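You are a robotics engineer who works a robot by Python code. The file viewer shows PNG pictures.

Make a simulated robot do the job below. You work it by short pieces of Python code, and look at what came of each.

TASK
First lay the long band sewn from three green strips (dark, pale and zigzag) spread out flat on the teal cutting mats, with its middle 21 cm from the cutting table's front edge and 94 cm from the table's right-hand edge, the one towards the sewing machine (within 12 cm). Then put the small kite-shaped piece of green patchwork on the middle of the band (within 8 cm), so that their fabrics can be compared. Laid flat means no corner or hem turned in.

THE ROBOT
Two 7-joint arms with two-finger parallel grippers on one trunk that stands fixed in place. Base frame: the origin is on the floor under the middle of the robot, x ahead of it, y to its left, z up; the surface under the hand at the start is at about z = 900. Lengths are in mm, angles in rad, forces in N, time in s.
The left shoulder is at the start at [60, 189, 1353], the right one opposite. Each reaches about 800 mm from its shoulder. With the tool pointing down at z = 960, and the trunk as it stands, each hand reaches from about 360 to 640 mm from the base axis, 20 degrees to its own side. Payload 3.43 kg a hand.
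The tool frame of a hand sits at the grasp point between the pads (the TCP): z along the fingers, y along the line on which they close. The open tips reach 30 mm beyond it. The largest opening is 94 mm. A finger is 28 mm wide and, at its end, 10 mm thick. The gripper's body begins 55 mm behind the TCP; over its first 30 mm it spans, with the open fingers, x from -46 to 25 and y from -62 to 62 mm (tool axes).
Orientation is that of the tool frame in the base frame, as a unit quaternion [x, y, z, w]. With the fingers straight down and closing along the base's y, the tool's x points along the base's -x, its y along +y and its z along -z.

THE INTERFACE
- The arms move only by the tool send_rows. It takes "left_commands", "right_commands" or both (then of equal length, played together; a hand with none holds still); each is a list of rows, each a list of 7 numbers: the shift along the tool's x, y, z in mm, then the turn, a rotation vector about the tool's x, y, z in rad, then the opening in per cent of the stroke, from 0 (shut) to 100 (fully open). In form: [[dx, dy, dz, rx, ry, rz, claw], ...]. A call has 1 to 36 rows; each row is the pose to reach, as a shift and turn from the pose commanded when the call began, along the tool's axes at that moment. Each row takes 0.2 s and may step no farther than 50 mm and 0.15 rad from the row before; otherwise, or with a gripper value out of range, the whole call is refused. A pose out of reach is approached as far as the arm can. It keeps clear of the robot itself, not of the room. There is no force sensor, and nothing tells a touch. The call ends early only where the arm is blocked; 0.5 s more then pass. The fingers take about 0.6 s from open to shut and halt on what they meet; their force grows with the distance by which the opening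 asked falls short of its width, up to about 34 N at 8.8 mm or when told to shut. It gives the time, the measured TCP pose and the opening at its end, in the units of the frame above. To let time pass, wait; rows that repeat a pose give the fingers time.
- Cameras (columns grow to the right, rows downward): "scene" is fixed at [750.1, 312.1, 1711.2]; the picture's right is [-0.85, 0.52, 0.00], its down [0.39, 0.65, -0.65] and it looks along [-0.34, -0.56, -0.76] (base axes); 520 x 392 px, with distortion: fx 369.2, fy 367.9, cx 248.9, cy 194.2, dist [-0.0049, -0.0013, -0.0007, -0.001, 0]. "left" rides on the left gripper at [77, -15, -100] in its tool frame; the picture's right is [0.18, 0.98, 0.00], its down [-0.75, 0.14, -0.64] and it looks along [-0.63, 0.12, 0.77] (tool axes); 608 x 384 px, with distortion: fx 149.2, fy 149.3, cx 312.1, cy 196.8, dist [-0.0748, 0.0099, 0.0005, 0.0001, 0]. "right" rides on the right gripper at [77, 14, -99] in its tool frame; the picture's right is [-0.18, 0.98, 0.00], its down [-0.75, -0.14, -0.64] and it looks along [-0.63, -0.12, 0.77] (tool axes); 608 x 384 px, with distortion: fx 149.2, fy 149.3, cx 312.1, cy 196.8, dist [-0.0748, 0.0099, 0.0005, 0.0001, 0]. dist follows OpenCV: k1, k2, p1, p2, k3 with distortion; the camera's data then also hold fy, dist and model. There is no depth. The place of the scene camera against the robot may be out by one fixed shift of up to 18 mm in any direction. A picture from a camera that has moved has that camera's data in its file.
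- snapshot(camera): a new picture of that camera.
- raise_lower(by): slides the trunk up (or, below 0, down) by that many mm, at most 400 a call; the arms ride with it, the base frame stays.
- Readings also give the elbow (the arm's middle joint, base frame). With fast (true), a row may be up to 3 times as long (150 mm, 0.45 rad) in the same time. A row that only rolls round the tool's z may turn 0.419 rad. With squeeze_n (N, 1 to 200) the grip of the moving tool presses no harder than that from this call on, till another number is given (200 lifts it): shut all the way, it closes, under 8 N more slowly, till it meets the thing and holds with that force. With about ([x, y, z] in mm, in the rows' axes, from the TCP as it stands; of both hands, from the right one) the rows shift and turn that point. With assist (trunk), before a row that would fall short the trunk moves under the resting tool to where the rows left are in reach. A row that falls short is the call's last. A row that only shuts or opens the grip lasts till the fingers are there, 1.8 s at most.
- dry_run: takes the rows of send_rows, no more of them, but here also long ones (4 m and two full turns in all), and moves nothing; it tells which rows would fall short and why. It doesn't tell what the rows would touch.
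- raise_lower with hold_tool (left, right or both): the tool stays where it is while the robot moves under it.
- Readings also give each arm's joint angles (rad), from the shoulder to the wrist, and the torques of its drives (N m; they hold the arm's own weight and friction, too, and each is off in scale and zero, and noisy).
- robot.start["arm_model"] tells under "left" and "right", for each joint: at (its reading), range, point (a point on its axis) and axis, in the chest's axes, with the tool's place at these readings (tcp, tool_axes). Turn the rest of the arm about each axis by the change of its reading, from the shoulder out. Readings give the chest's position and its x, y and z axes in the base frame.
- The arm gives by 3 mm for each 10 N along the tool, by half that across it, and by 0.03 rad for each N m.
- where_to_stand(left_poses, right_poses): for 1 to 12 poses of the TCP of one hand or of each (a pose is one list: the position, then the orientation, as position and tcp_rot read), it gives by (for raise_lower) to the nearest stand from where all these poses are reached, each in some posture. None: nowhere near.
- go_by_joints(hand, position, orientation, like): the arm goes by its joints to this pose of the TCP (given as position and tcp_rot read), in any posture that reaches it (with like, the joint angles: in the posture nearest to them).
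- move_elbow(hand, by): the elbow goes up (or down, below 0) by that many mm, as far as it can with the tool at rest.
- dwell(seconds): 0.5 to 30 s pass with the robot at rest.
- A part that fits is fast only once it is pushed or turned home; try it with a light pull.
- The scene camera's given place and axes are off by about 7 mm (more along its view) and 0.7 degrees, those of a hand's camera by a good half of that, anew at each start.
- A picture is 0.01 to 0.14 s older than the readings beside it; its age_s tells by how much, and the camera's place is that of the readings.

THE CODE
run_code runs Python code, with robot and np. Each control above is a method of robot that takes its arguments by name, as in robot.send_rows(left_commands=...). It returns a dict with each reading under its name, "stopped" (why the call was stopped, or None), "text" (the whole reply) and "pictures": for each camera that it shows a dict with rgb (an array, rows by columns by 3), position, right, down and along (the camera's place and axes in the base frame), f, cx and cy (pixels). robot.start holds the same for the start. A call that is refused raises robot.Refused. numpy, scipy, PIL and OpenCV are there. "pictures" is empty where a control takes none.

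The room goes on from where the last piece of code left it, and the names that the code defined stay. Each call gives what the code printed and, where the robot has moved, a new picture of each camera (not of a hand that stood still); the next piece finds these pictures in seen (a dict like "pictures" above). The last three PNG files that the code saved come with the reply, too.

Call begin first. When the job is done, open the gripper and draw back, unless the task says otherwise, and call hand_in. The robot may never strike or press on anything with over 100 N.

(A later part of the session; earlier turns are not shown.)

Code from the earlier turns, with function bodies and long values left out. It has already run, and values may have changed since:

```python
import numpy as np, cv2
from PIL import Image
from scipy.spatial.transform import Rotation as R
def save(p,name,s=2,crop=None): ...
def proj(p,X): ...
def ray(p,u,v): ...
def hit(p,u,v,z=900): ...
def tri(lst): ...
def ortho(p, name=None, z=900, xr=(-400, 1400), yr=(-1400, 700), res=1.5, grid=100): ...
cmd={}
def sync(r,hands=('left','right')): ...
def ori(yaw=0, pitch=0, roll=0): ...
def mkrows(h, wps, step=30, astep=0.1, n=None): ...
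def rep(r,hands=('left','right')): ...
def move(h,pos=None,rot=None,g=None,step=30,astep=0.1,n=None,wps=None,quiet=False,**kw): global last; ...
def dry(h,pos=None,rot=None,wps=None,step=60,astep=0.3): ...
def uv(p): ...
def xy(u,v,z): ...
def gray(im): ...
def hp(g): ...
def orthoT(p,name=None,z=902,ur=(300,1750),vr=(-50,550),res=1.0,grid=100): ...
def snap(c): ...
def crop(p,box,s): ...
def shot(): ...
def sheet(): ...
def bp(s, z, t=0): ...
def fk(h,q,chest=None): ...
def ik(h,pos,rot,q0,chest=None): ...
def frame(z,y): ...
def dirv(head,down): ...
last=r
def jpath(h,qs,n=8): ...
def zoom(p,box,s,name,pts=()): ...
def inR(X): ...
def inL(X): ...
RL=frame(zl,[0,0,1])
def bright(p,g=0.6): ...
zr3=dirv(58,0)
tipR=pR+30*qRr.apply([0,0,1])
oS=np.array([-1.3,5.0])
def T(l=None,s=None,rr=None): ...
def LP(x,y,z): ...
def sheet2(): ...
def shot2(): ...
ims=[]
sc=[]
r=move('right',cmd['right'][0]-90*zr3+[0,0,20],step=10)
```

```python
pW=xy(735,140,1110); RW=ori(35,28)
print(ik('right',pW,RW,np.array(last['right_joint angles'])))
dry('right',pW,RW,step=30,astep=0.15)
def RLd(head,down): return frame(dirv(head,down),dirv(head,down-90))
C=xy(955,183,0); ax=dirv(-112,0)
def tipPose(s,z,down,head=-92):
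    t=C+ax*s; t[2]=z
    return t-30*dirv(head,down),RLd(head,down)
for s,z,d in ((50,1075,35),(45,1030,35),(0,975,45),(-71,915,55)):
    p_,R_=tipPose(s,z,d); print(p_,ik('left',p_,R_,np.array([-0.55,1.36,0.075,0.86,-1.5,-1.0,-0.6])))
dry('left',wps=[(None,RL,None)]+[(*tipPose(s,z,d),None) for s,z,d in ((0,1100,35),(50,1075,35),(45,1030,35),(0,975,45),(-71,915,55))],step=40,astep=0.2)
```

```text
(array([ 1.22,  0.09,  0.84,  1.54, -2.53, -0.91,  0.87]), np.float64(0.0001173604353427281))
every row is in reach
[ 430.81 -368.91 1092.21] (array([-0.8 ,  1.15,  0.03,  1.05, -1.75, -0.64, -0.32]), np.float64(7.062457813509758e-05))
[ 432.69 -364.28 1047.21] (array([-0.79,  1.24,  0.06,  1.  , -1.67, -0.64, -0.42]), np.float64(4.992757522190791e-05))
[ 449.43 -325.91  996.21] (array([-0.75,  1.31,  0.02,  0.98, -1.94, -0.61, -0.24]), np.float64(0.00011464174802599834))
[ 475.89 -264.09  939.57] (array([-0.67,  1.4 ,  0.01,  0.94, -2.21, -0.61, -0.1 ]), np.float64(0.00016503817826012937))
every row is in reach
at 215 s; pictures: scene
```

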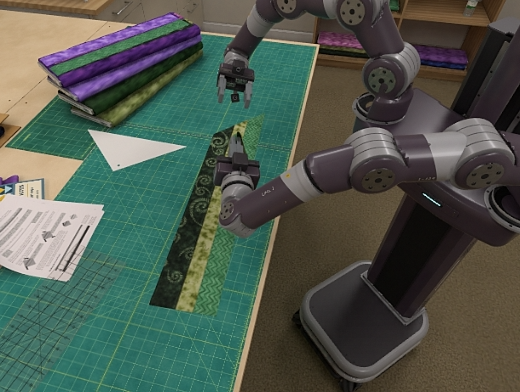

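```python
r=move('right',pW,RW,g=100,step=20,astep=0.09)
r=move('left',None,RL,astep=0.08)
r=move('left',*tipPose(0,1085,45),step=10,astep=0.06)
robot.dwell(seconds=1)
save(bright(snap('left'),.8),'a.png',3,(120,0,480,260))
save(bright(snap('right'),.8),'r.png',4,(180,60,440,260))
save(bright(snap('scene'),.8),'s.png',6,(150,100,310,250))
```

```text
t 218.1 stopped: None
  right [263.4, -471.5, 1112.2] err [0.7 0.8 2.2] 0.006 w 93.6 q [1.222, 0.077, 0.845, 1.536, -2.531, -0.92, 0.871] tq [0.32, -9.77, -13.55, -4.94, 0.43, -0.62, 0.04]
t 222.0 stopped: None
  left [431.2, -278.0, 1120.8] err [1.  0.2 1.2] 0.006 w 2.0 q [-0.545, 1.321, 0.206, 0.733, -1.538, -1.532, -0.688] tq [-0.46, -20.13, -9.42, -7.48, 0.99, -0.36, -0.11]
t 225.6 stopped: None
  left [450.5, -323.3, 1107.4] err [1.1 2.6 1.2] 0.003 w 2.0 q [-0.747, 1.042, 0.051, 1.075, -2.117, -0.679, -0.024] tq [-0.86, -20.64, -9.66, -7.83, 0.69, 0.23, -0.17]
at 227 s; pictures: scene, right, left, a.png, r.png, s.png
```

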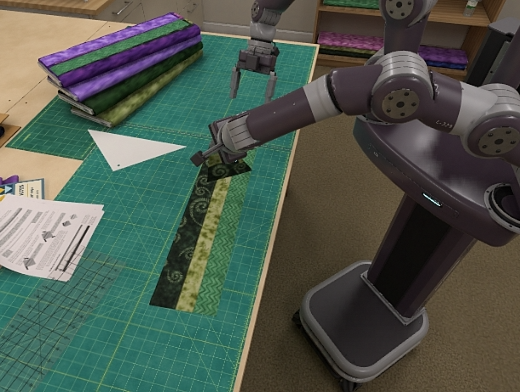

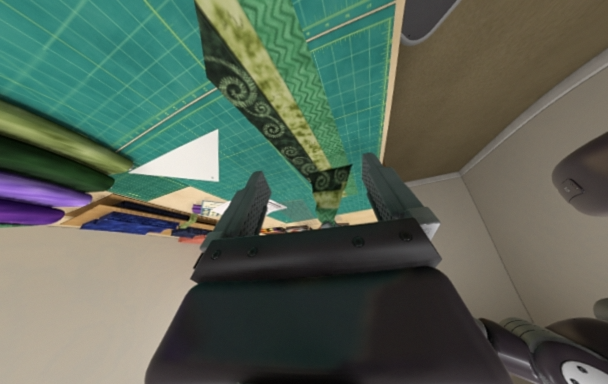

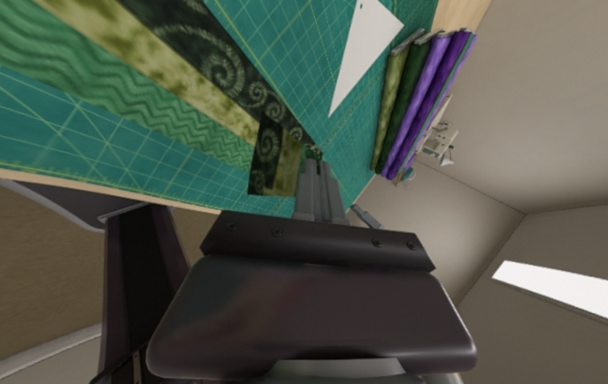

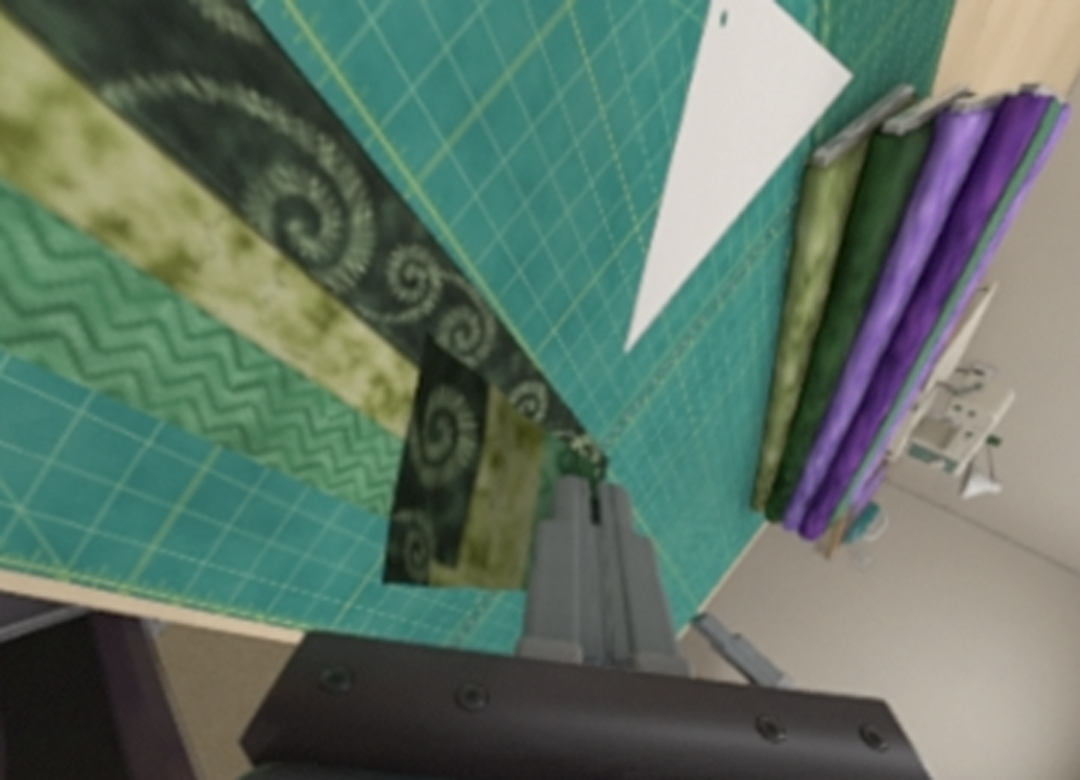

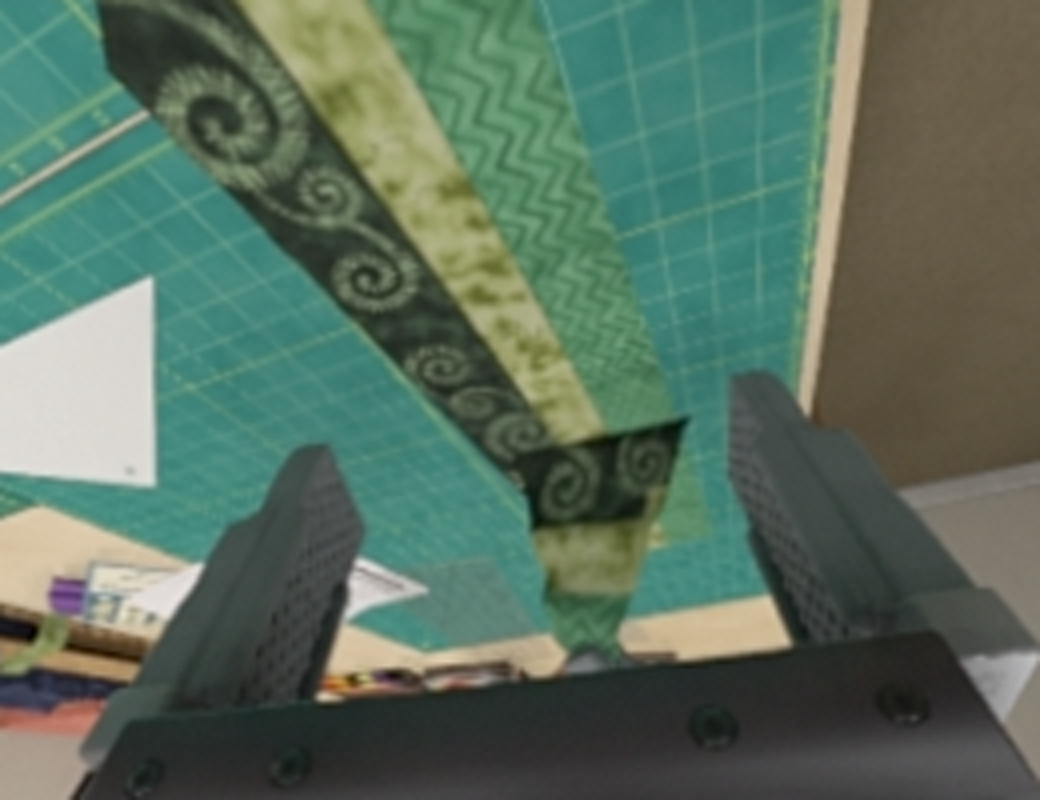

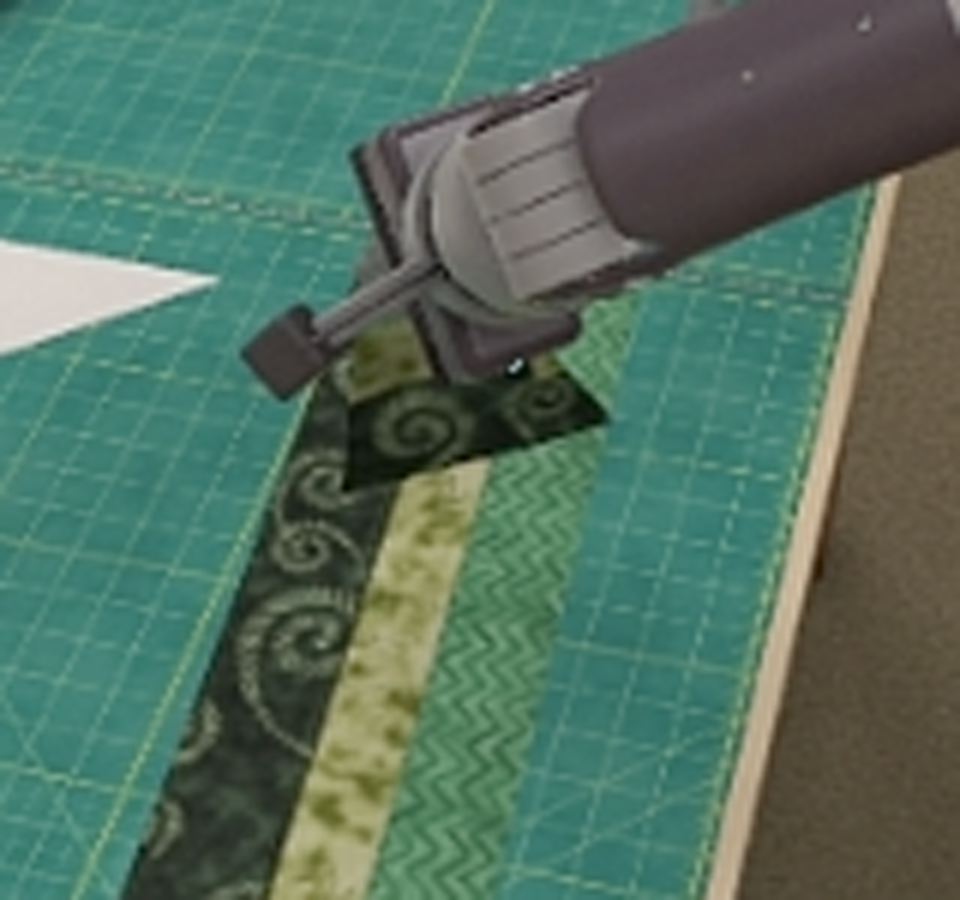

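```python
HL1=snap('left'); HS=snap('scene'); HR=snap('right')
tipL=np.array(r['left_position'])+30*R.from_quat(r['left_tcp_rot']).apply([0,0,1]); print('tips',tipL,uv(tipL))
cs=[]
for l,rr,s in (((262,110.6),(307.9,173.6),(206.8,181.6)),((247.3,193.6),(352.3,164.1),(251.4,169.4))):
    X,res=tri([(HL1,*(np.array(l)-[2,-2])),(HR,*(np.array(rr)-[-1,-1])),(HS,*(np.array(s)-oS))]); cs.append(X); print(X,uv(X),X-tipL,res)
d=cs[0]-cs[1]; print(np.linalg.norm(d),np.degrees(np.arctan2(d[1],d[0])))
```

```text
tips [ 449.69 -344.47 1086.16] [957.6 181.8]
[ 472.95 -362.76  953.53] [961.1 211.2] [  23.26  -18.29 -132.63] [array([-0.4, -1.2]), array([ 0.1, -0.2]), array([ 0.3, -0.5])]
[ 359.33 -311.23  985.13] [917.2  94.4] [ -90.36   33.24 -101.02] [array([-0.2,  0.8]), array([-0. , -0.3]), array([-0.5,  0. ])]
128.70055378738263 -24.396117509999392
at 227 s; pictures: none, as the robot has not moved
```

```python
ax=dirv(-122,0); C=xy(955,177,0); Tf=C-67*ax
def TP(x,y,z,down,head=-94):
    t=np.array([x,y,z],float); return t-30*dirv(head,down),RLd(head,down),None
T0=np.array([440,-420,0.]); print(Tf)
def along(f,z,down): p=T0+(Tf-T0)*f; return TP(p[0],p[1],z,down)
path=[along(0,1060,35),along(0,1036,35),along(0.25,1022,38),along(0.45,996,43),along(0.7,960,50),along(0.9,932,55),along(1.0,918,55)]
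dry('left',wps=path,step=40,astep=0.2)
rows,_=mkrows('left',path,40,0.2)
ims=[];sc=[];rs=[]
def shot3(): ims.append(snap('left')); sc.append(snap('scene')); rs.append(snap('right'))
def sheet3():
    Image.fromarray(np.hstack([crop(bright(q,.8),(200,70,360,230),3) for q in ims])).save('a.png')
    Image.fromarray(np.hstack([crop(bright(q,.8),(270,100,390,230),4) for q in rs])).save('r.png')
    Image.fromarray(np.hstack([crop(bright(q,.8),(180,140,270,220),5) for q in sc])).save('s.png')
if 'every row is in reach' in robot.dry_run(left_commands=rows)['text']:
    r=move('left',wps=path[:1],step=8,astep=0.04); robot.dwell(seconds=0.7); shot3()
    r=move('left',wps=path[1:2],step=5); shot3()
    r=move('left',wps=path[2:3],step=4); shot3()
    sheet3()
```

```text
[ 479.95 -286.05    0.  ]
every row is in reach
t 229.2 stopped: None
  left [441.0, -393.4, 1078.6] err [-0.7  2.1  1.4] 0.006 w 2.0 q [-0.812, 1.314, 0.0, 0.771, -1.936, -0.702, -0.096] tq [-0.35, -22.08, -10.19, -8.24, 0.74, 0.18, -0.11]
t 231.2 stopped: None
  left [441.6, -391.4, 1053.1] err [-0.1  4.1 -0.1] 0.006 w 2.0 q [-0.81, 1.375, 0.002, 0.724, -1.916, -0.696, -0.122] tq [-0.42, -22.5, -10.15, -8.68, 0.78, 0.18, -0.13]
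t 233.9 stopped: None
  left [451.2, -361.8, 1041.0] err [-0.4  1.1  0.5] 0.007 w 2.0 q [-0.764, 1.314, 0.051, 0.806, -1.92, -0.709, -0.194] tq [-0.66, -21.11, -10.44, -8.45, 0.74, 0.03, -0.09]
at 234 s; pictures: scene, left, a.png, r.png, s.png
```

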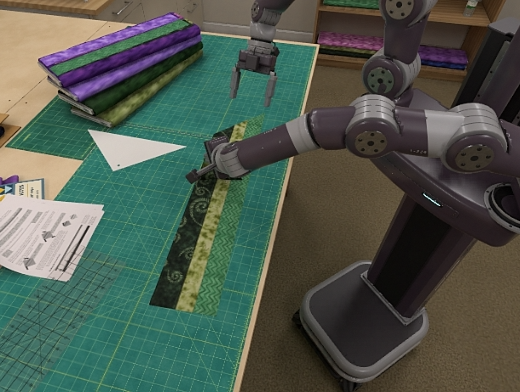

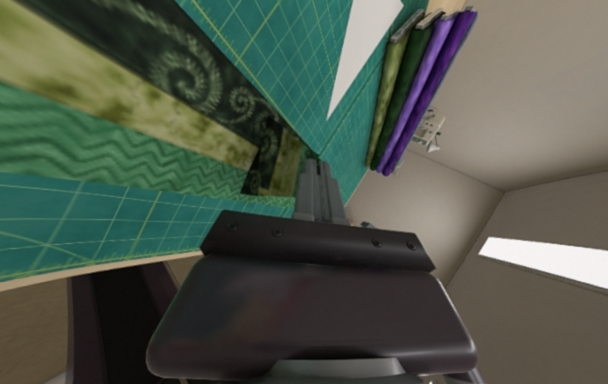

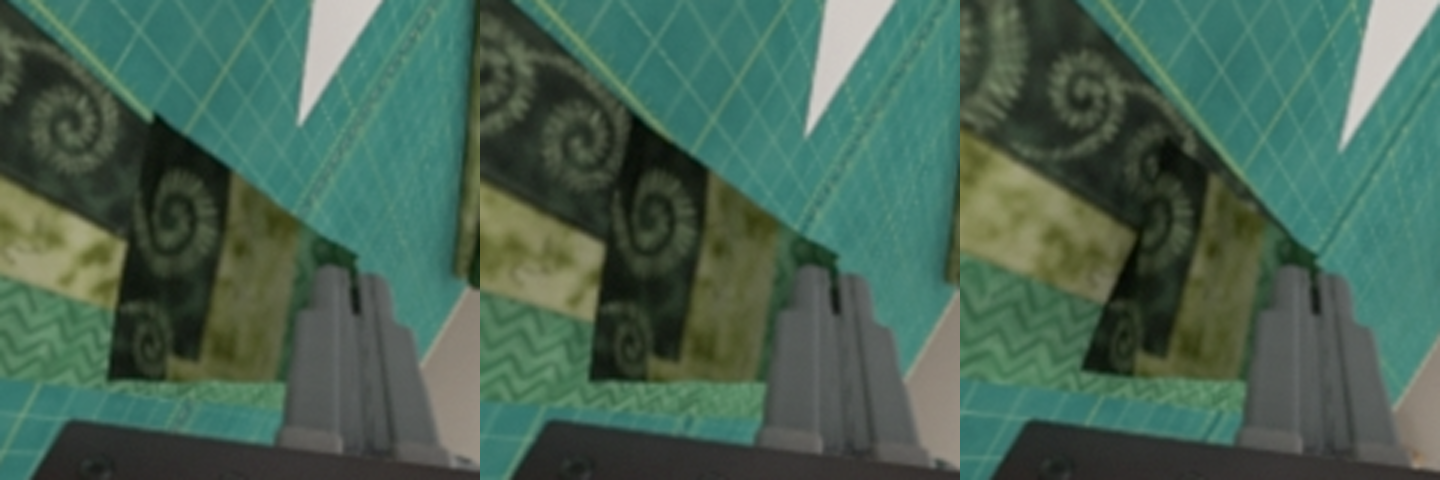

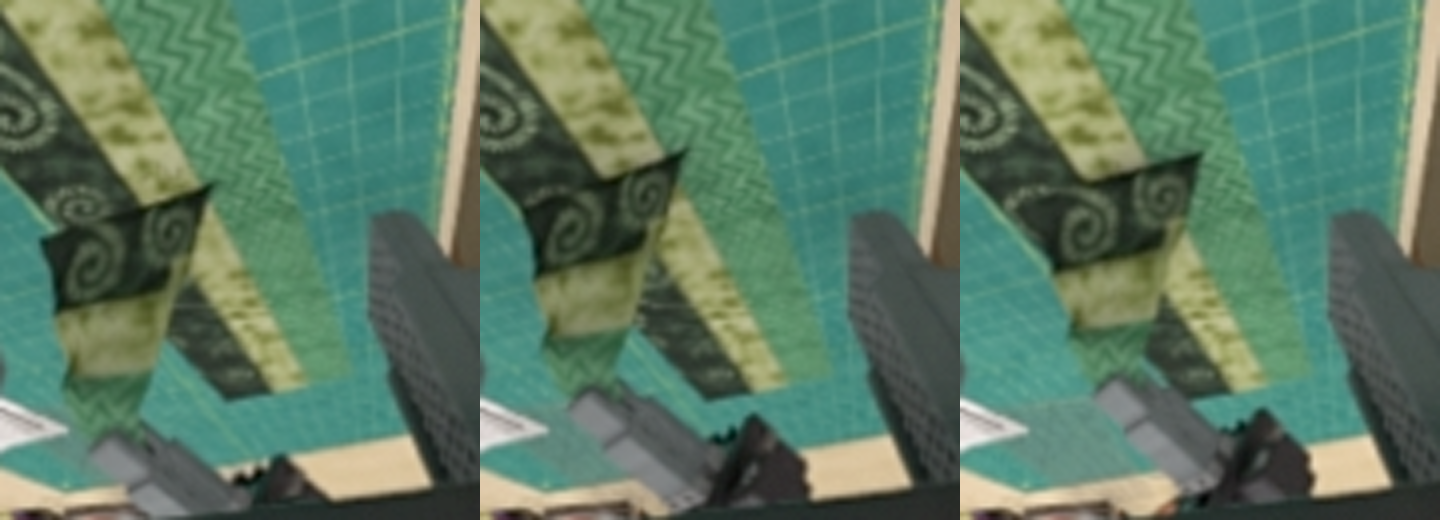

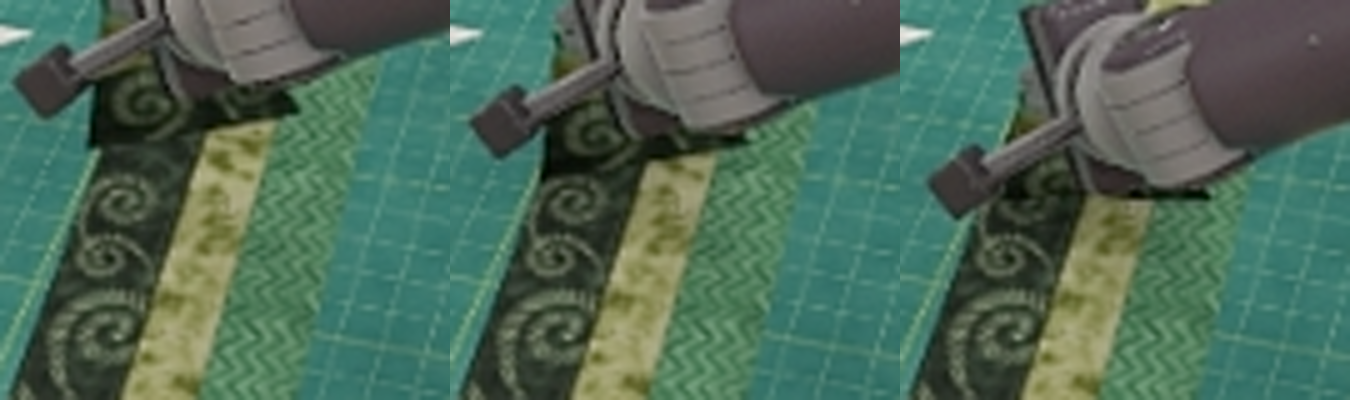

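```python
ims=[];sc=[];rs=[]
r=move('left',wps=[along(0.43,1006,42)],step=4); shot3()
r=move('left',wps=[along(0.62,988,46)],step=4); shot3()
r=move('left',wps=[along(0.80,965,50)],step=4); shot3()
sheet3()
```

```text
t 235.7 stopped: None
  left [459.7, -339.1, 1027.0] err [1.  1.1 0.9] 0.003 w 2.0 q [-0.738, 1.29, 0.063, 0.853, -1.99, -0.695, -0.178] tq [-0.55, -21.03, -10.07, -7.95, 0.64, 0.17, -0.08]
t 237.8 stopped: None
  left [466.5, -314.2, 1009.8] err [0.3 2.  0.2] 0.004 w 2.0 q [-0.712, 1.286, 0.066, 0.885, -2.075, -0.691, -0.143] tq [-0.98, -21.16, -9.71, -7.62, 0.63, 0.14, -0.13]
t 240.0 stopped: None
  left [473.6, -291.5, 987.7] err [ 0.3  2.1 -0.3] 0.005 w 2.0 q [-0.688, 1.299, 0.072, 0.901, -2.147, -0.679, -0.127] tq [-0.91, -20.95, -10.07, -7.34, 0.43, 0.12, -0.06]
at 240 s; pictures: scene, left, a.png, r.png, s.png
```

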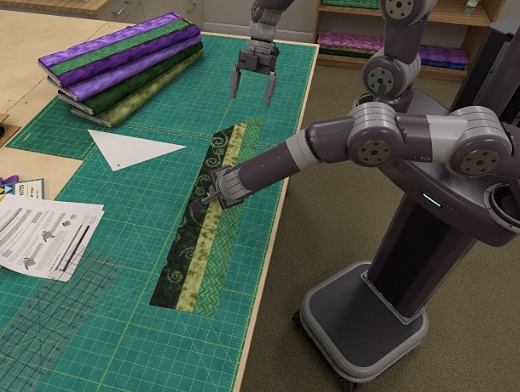

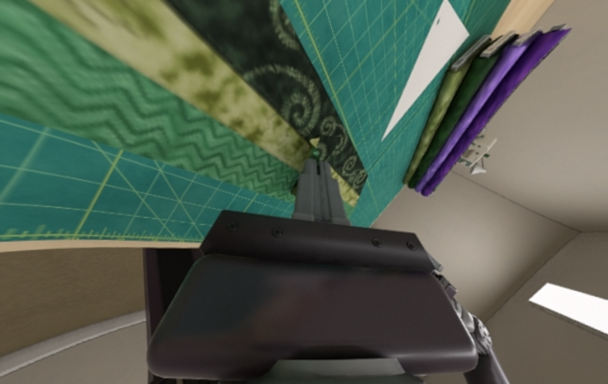

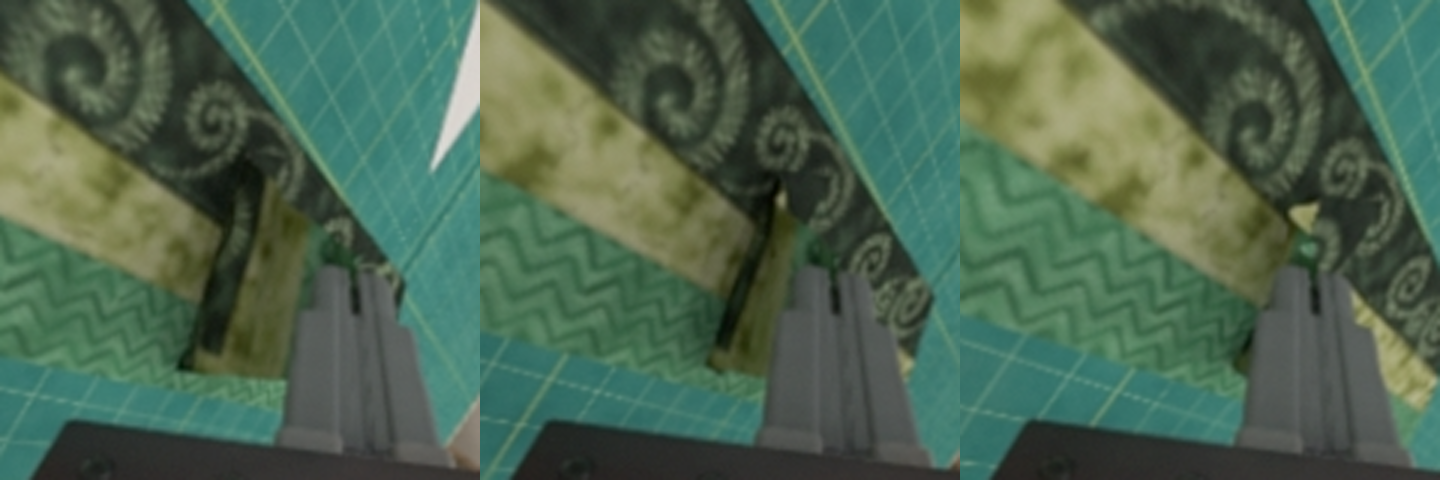

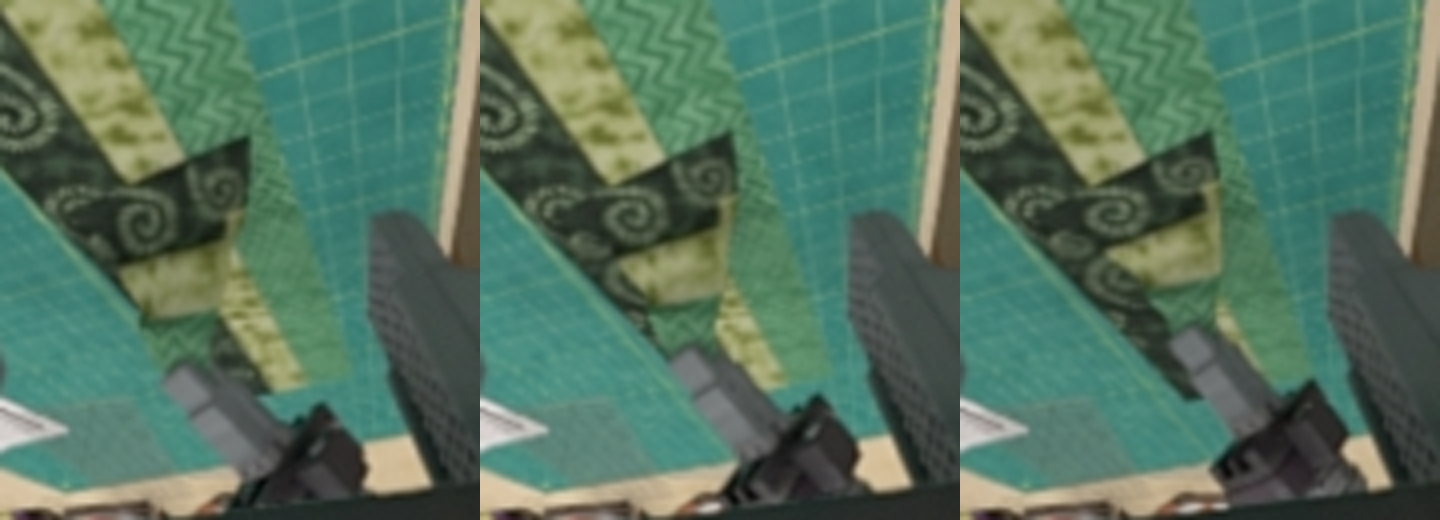

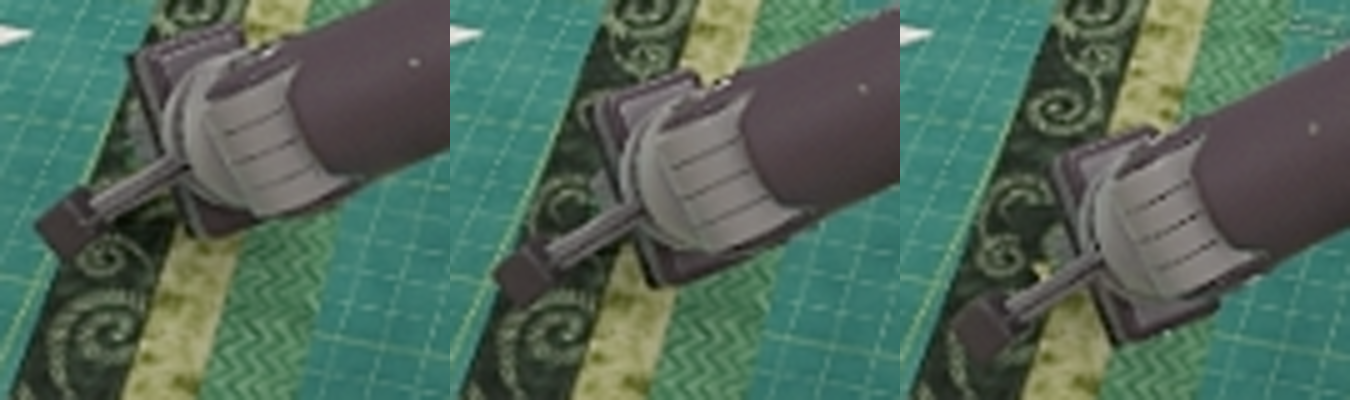

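```python
kw3=dict(z=908,ur=(820,1120),vr=(60,300),res=0.4,grid=50)
Image.fromarray(np.hstack([orthoT(bright(rs[-1],.7),**kw3),orthoT(bright(ims[-1],.7),**{**kw3,'z':904})])).save('o.png')
tipL=np.array(r['left_position'])+30*R.from_quat(r['left_tcp_rot']).apply([0,0,1]); print('tips',tipL,uv(tipL),'Tf',uv(Tf))
print(uv(hit(rs[-1],333,132.4,908)))
```

```text
tips [ 472.3  -310.85  964.81] [997.3 174.1] Tf [1020.3  161.9]
[886.2 121.8]
at 240 s; pictures: o.png
```

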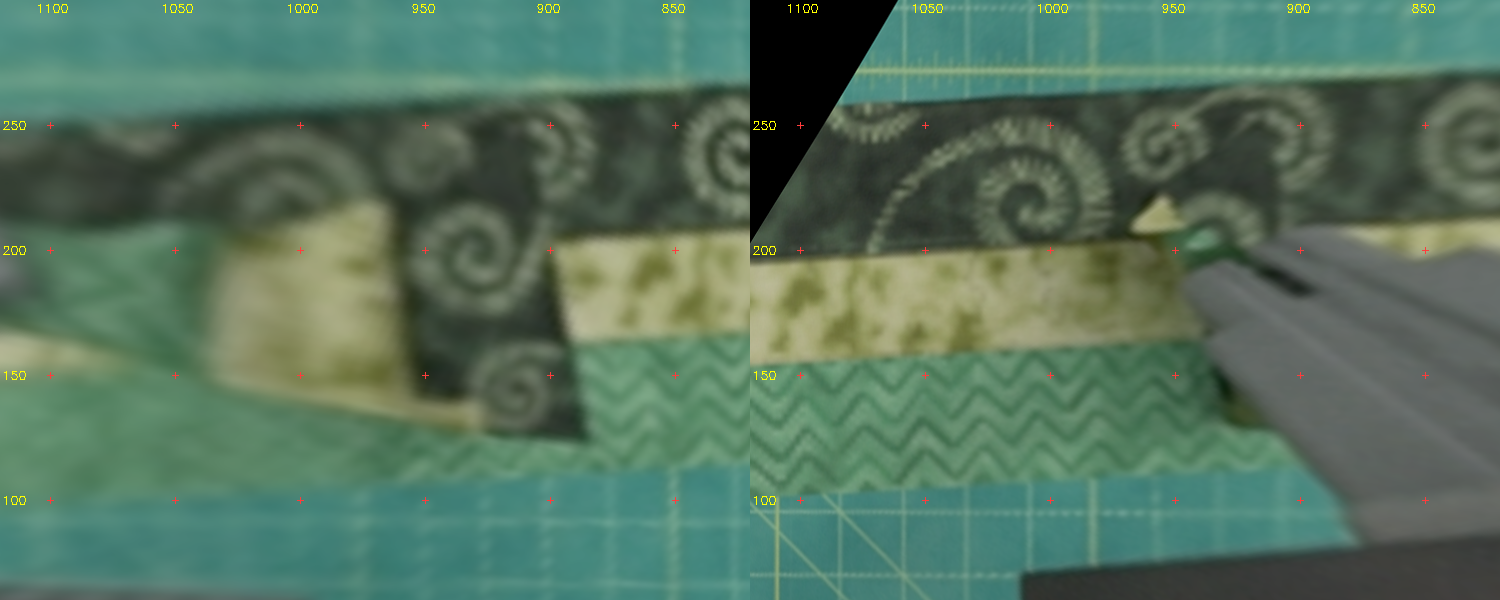

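```python
ims=[];sc=[];rs=[]
def TPuv(u,v,z,down,head=-94): p=xy(u,v,z); return TP(*p,down,head)
r=move('left',wps=[TPuv(1012,166,942,53)],step=4); shot3()
r=move('left',wps=[TPuv(1020,162,925,53)],step=4); shot3()
r=move('left',wps=[TPuv(1023,161,916,53)],step=3); shot3()
sheet3()
```

```text
t 241.8 stopped: None
  left [479.1, -275.0, 964.9] err [ 0.9  1.8 -1.1] 0.006 w 2.0 q [-0.672, 1.346, 0.061, 0.876, -2.215, -0.677, -0.096] tq [-0.56, -21.4, -9.28, -7.61, 0.56, 0.23, -0.13]
t 243.2 stopped: None
  left [481.3, -265.9, 950.1] err [0.2 2.4 1.1] 0.008 w 2.0 q [-0.654, 1.37, 0.077, 0.862, -2.189, -0.672, -0.14] tq [-0.6, -20.97, -9.45, -7.22, 0.49, 0.19, -0.08]
t 244.3 stopped: None
  left [482.5, -262.7, 940.1] err [0.  2.8 0.1] 0.007 w 2.0 q [-0.649, 1.391, 0.079, 0.85, -2.182, -0.67, -0.155] tq [-0.62, -20.8, -9.46, -7.45, 0.51, 0.16, -0.12]
at 244 s; pictures: scene, left, a.png, r.png, s.png
```

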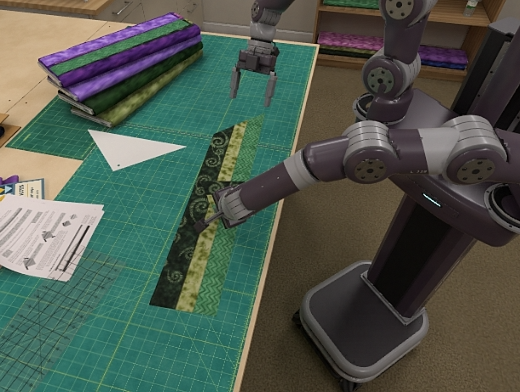

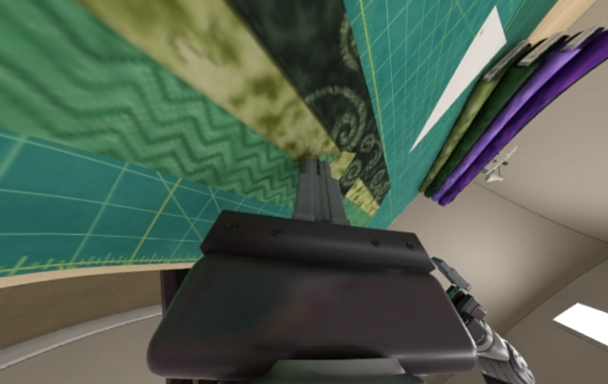

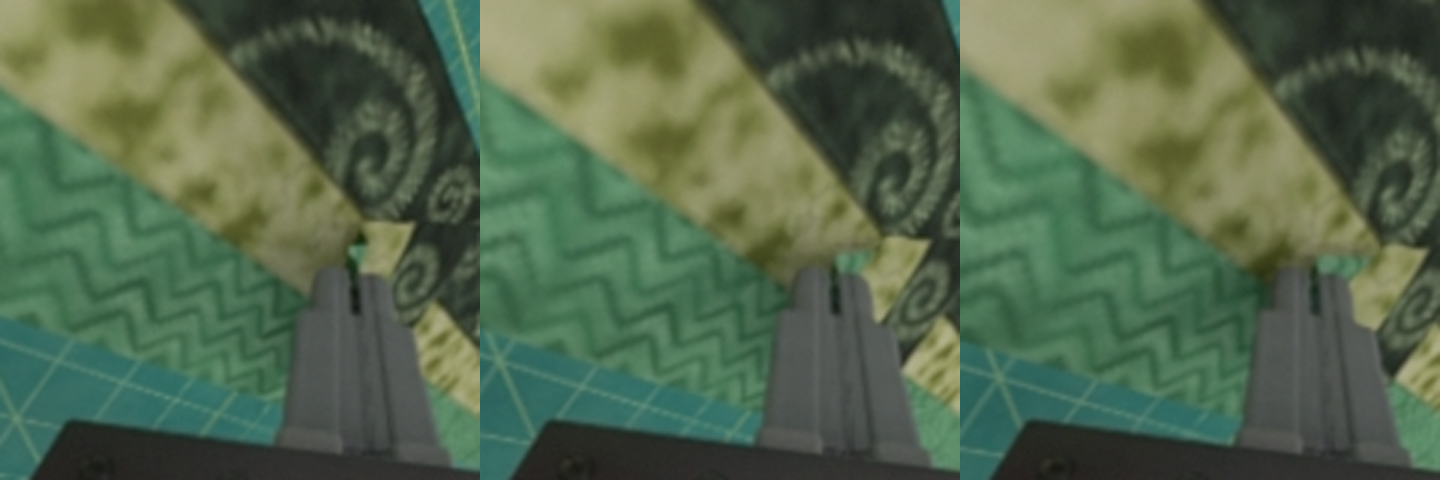

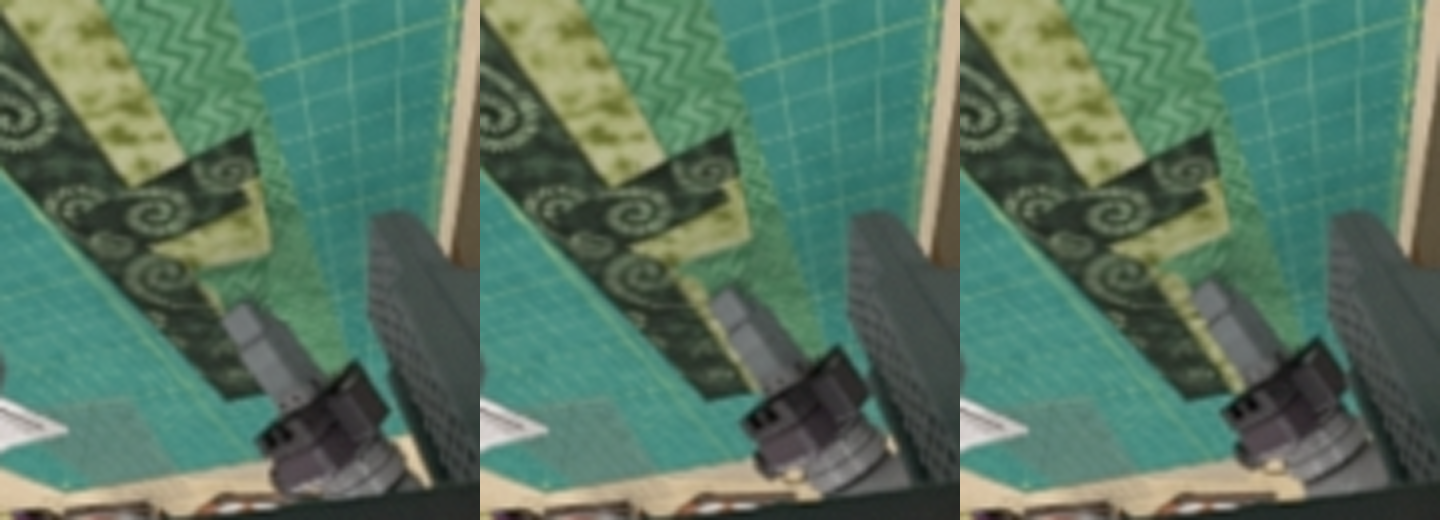

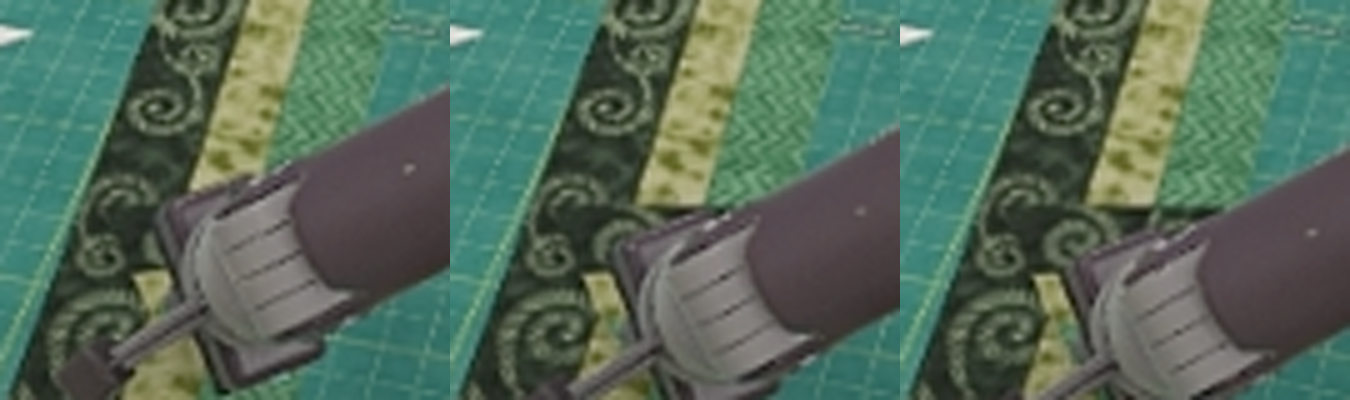

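```python
ims=[];sc=[];rs=[]
p=cmd['left'][0].copy(); back=dirv(75,0)
r=move('left',wps=[(p+[0,0,2],None,4),(p+[0,0,6.5],None,20)],n=[2,4]); shot3()
r=move('left',p+back*28+[0,0,10],g=26,step=4); shot3()
r=move('left',p+back*50+[0,0,60],step=10); shot3()
sheet3()
```

```text
t 245.9 stopped: None
  left [482.2, -264.3, 946.1] err [-0.3  1.2 -0.4] 0.004 w 18.2 q [-0.651, 1.374, 0.075, 0.864, -2.201, -0.672, -0.136] tq [-0.77, -21.04, -9.25, -7.03, 0.52, 0.16, -0.14]
t 248.3 stopped: None
  left [488.2, -237.3, 949.7] err [-1.5  1.1 -0.3] 0.008 w 24.0 q [-0.604, 1.307, 0.12, 0.932, -2.166, -0.675, -0.223] tq [-0.94, -20.92, -9.38, -6.71, 0.51, 0.1, -0.11]
t 249.9 stopped: None
  left [494.8, -214.0, 1000.8] err [-0.6  3.2  0.8] 0.007 w 24.0 q [-0.562, 1.14, 0.145, 1.065, -2.185, -0.703, -0.237] tq [-0.58, -19.55, -9.75, -7.44, 0.39, 0.01, -0.03]
at 250 s; pictures: scene, left, a.png, r.png, s.png
```

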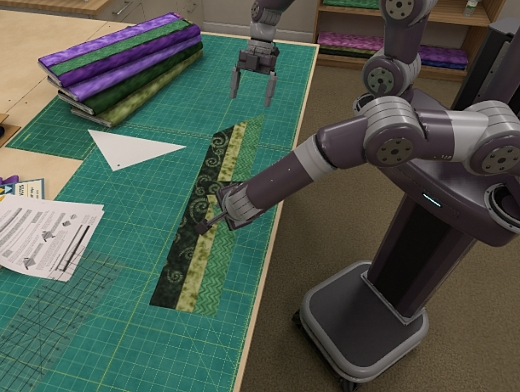

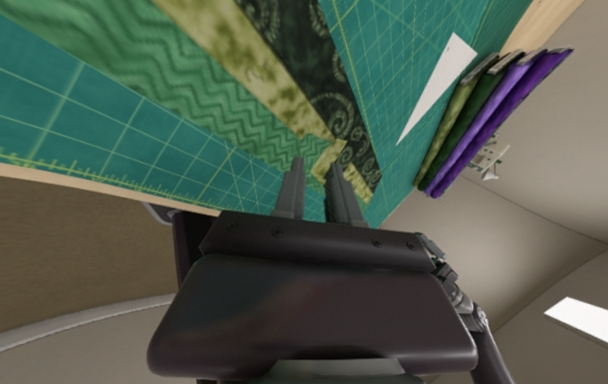

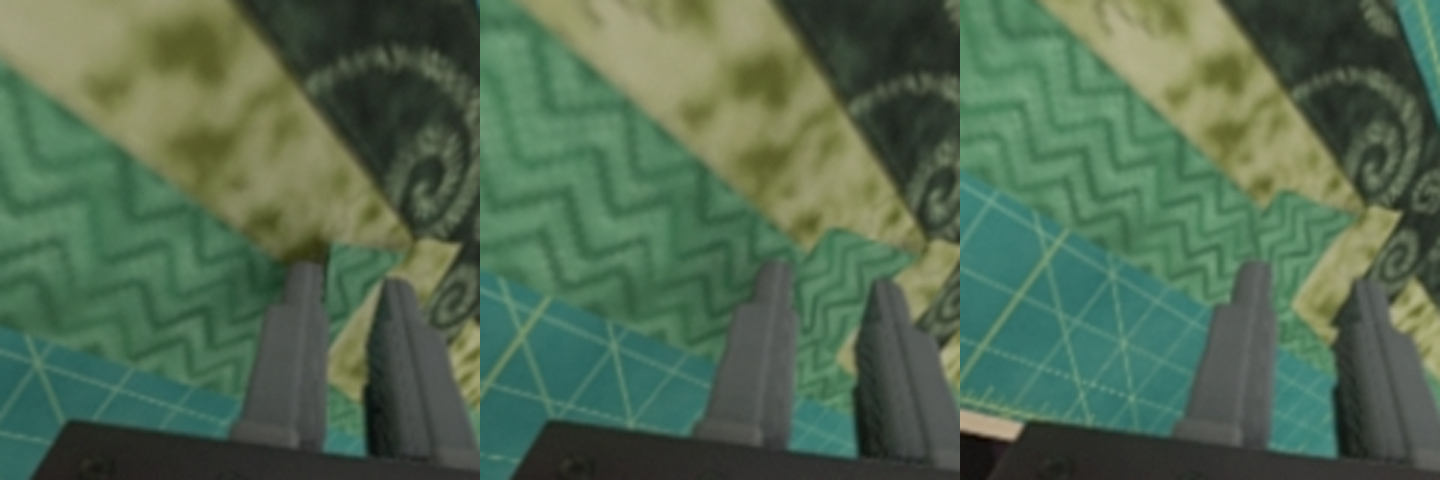

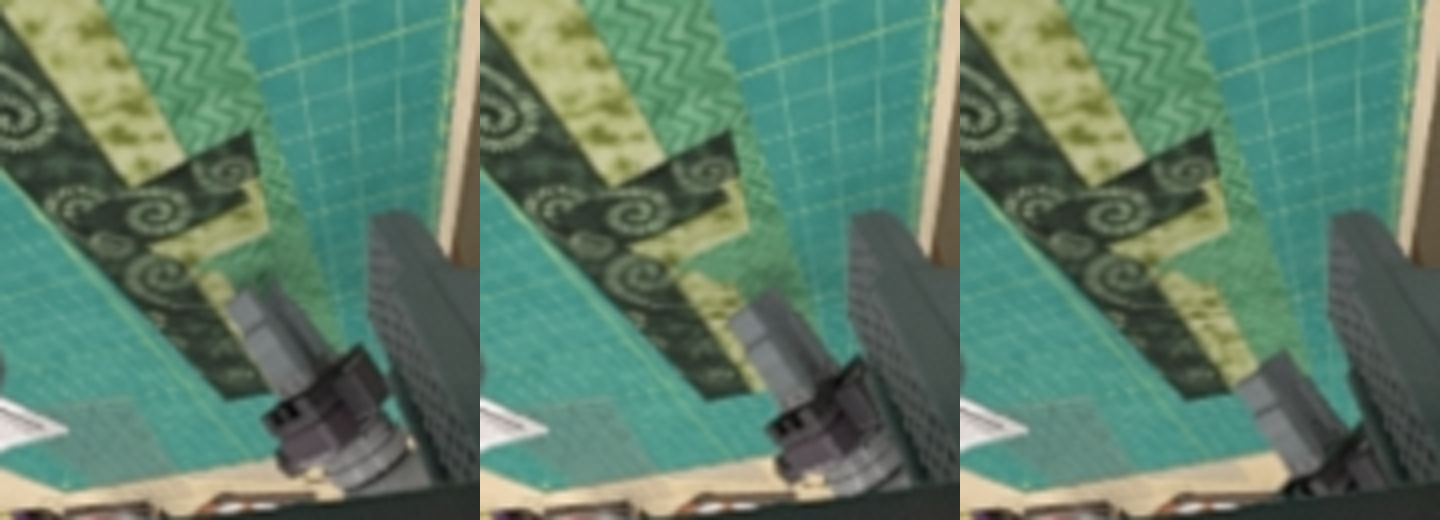

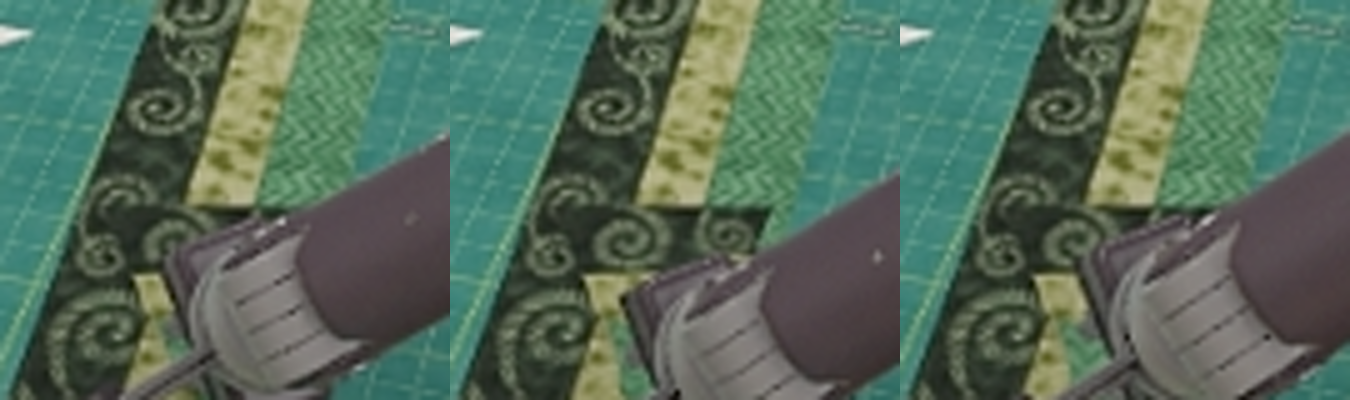

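```python
r=move('left',[470,40,1130],g=100,step=20)
pI=xy(975,170,1030); RI=ori(35,8)
dry('right',pI,RI,step=30,astep=0.1)
print(ik('right',pI,RI,np.array(last['right_joint angles'])))
pI=xy(1000,175,1040); RI=ori(35,15)
rows,_=mkrows('right',[(pI,RI,None)],30,0.1)
d=robot.dry_run(right_commands=rows)['text']; print(d)
if 'every row is in reach' in d:
    r=move('right',pI,RI,step=20,astep=0.06)
F1=snap('right'); FS=snap('scene')
orthoT(bright(F1,.75),'r.png',z=908,ur=(820,1120),vr=(60,300),res=0.3,grid=50)
orthoT(bright(FS,.8),'s.png',z=902,ur=(450,1450),vr=(-20,550),res=0.7,grid=100);
```

```text
t 253.5 stopped: None
  left [468.7, 41.8, 1129.7] err [-1.3  1.8 -0.3] 0.003 w 93.8 q [-0.054, 0.511, 0.291, 1.63, -2.29, -0.927, -0.623] tq [0.07, -14.08, -8.34, -6.51, 0.46, -0.17, -0.05]
every row is in reach
(array([ 0.4 ,  0.85, -0.15,  1.99, -2.81, -0.4 ,  1.84]), np.float64(0.017997796471271164))
every row is in reach
t 257.4 stopped: None
  right [474.5, -307.8, 1041.4] err [-0.4  1.8  1.4] 0.008 w 93.6 q [0.382, 0.377, 0.719, 1.436, -2.688, -0.51, 1.758] tq [0.39, -12.69, -13.16, -4.56, 0.33, 0.06, -0.02]
at 257 s; pictures: scene, right, left, r.png, s.png
```

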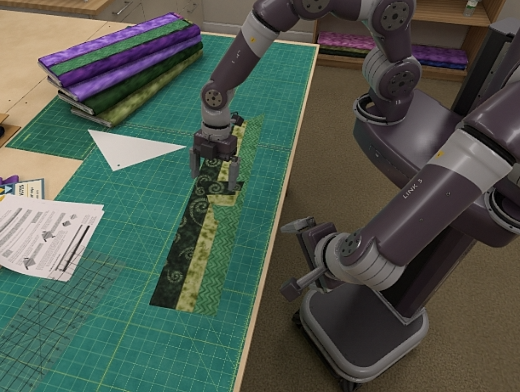

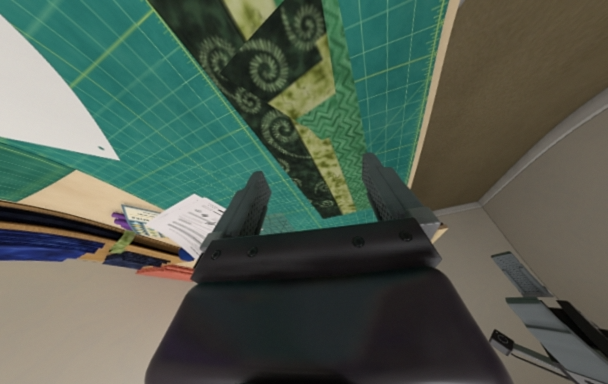

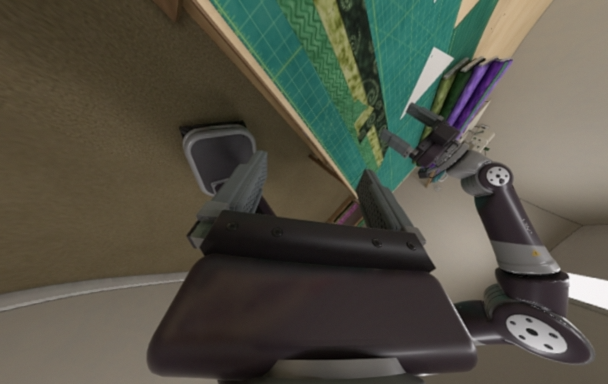

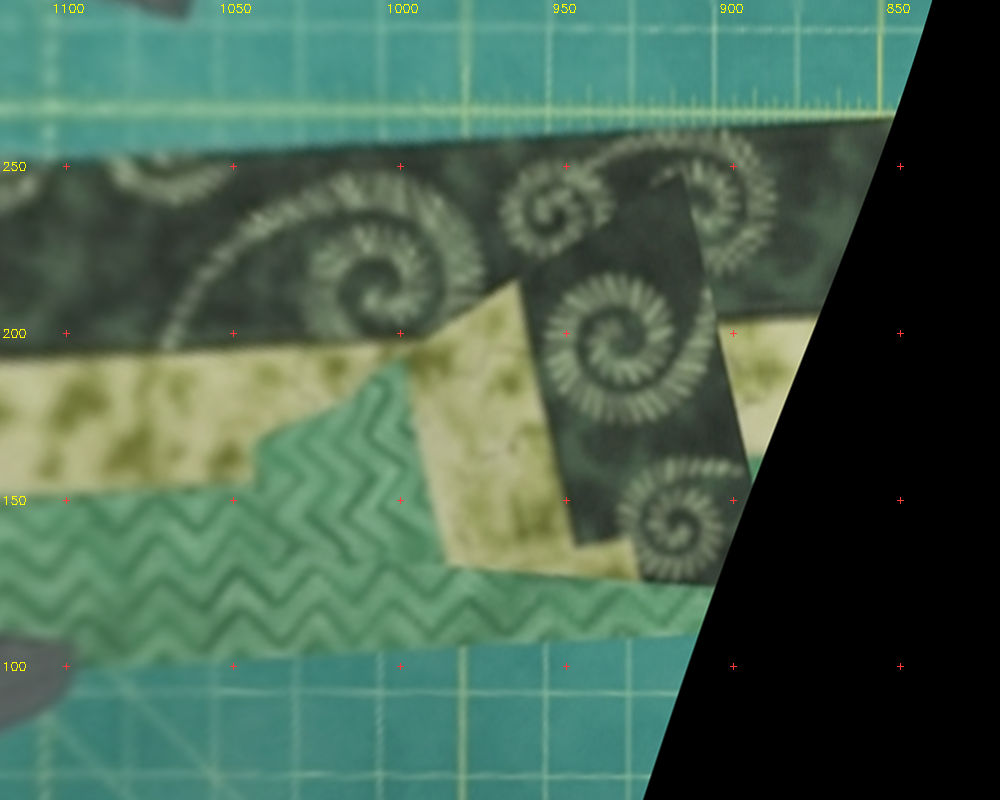

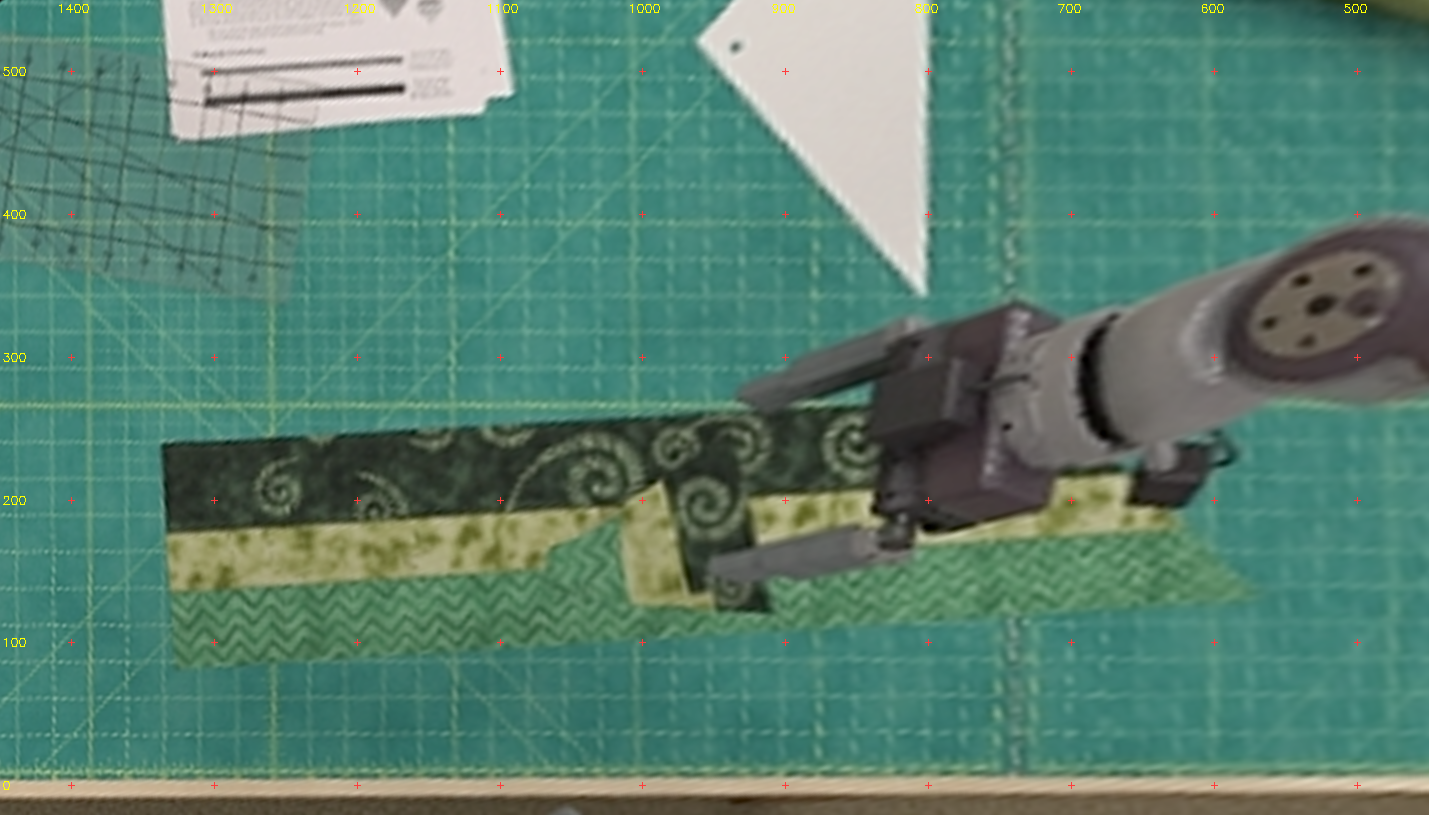

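```python
r=move('right',xy(1075,160,975),ori(35,15),step=15)
F2=snap('right')
orthoT(bright(F2,.75),'r.png',z=908,ur=(960,1090),vr=(100,220),res=0.15,grid=50)
save(bright(F2,.8),'a.png',4,(200,0,440,180))
```

```text
t 259.3 stopped: None
  right [516.7, -245.5, 974.7] err [-0.6  0.5 -0.3] 0.008 w 93.6 q [0.206, 0.614, 0.702, 1.295, -2.641, -0.396, 1.869] tq [-0.06, -13.72, -13.18, -4.68, 0.3, 0.18, -0.04]
at 259 s; pictures: scene, right, r.png, a.png
```

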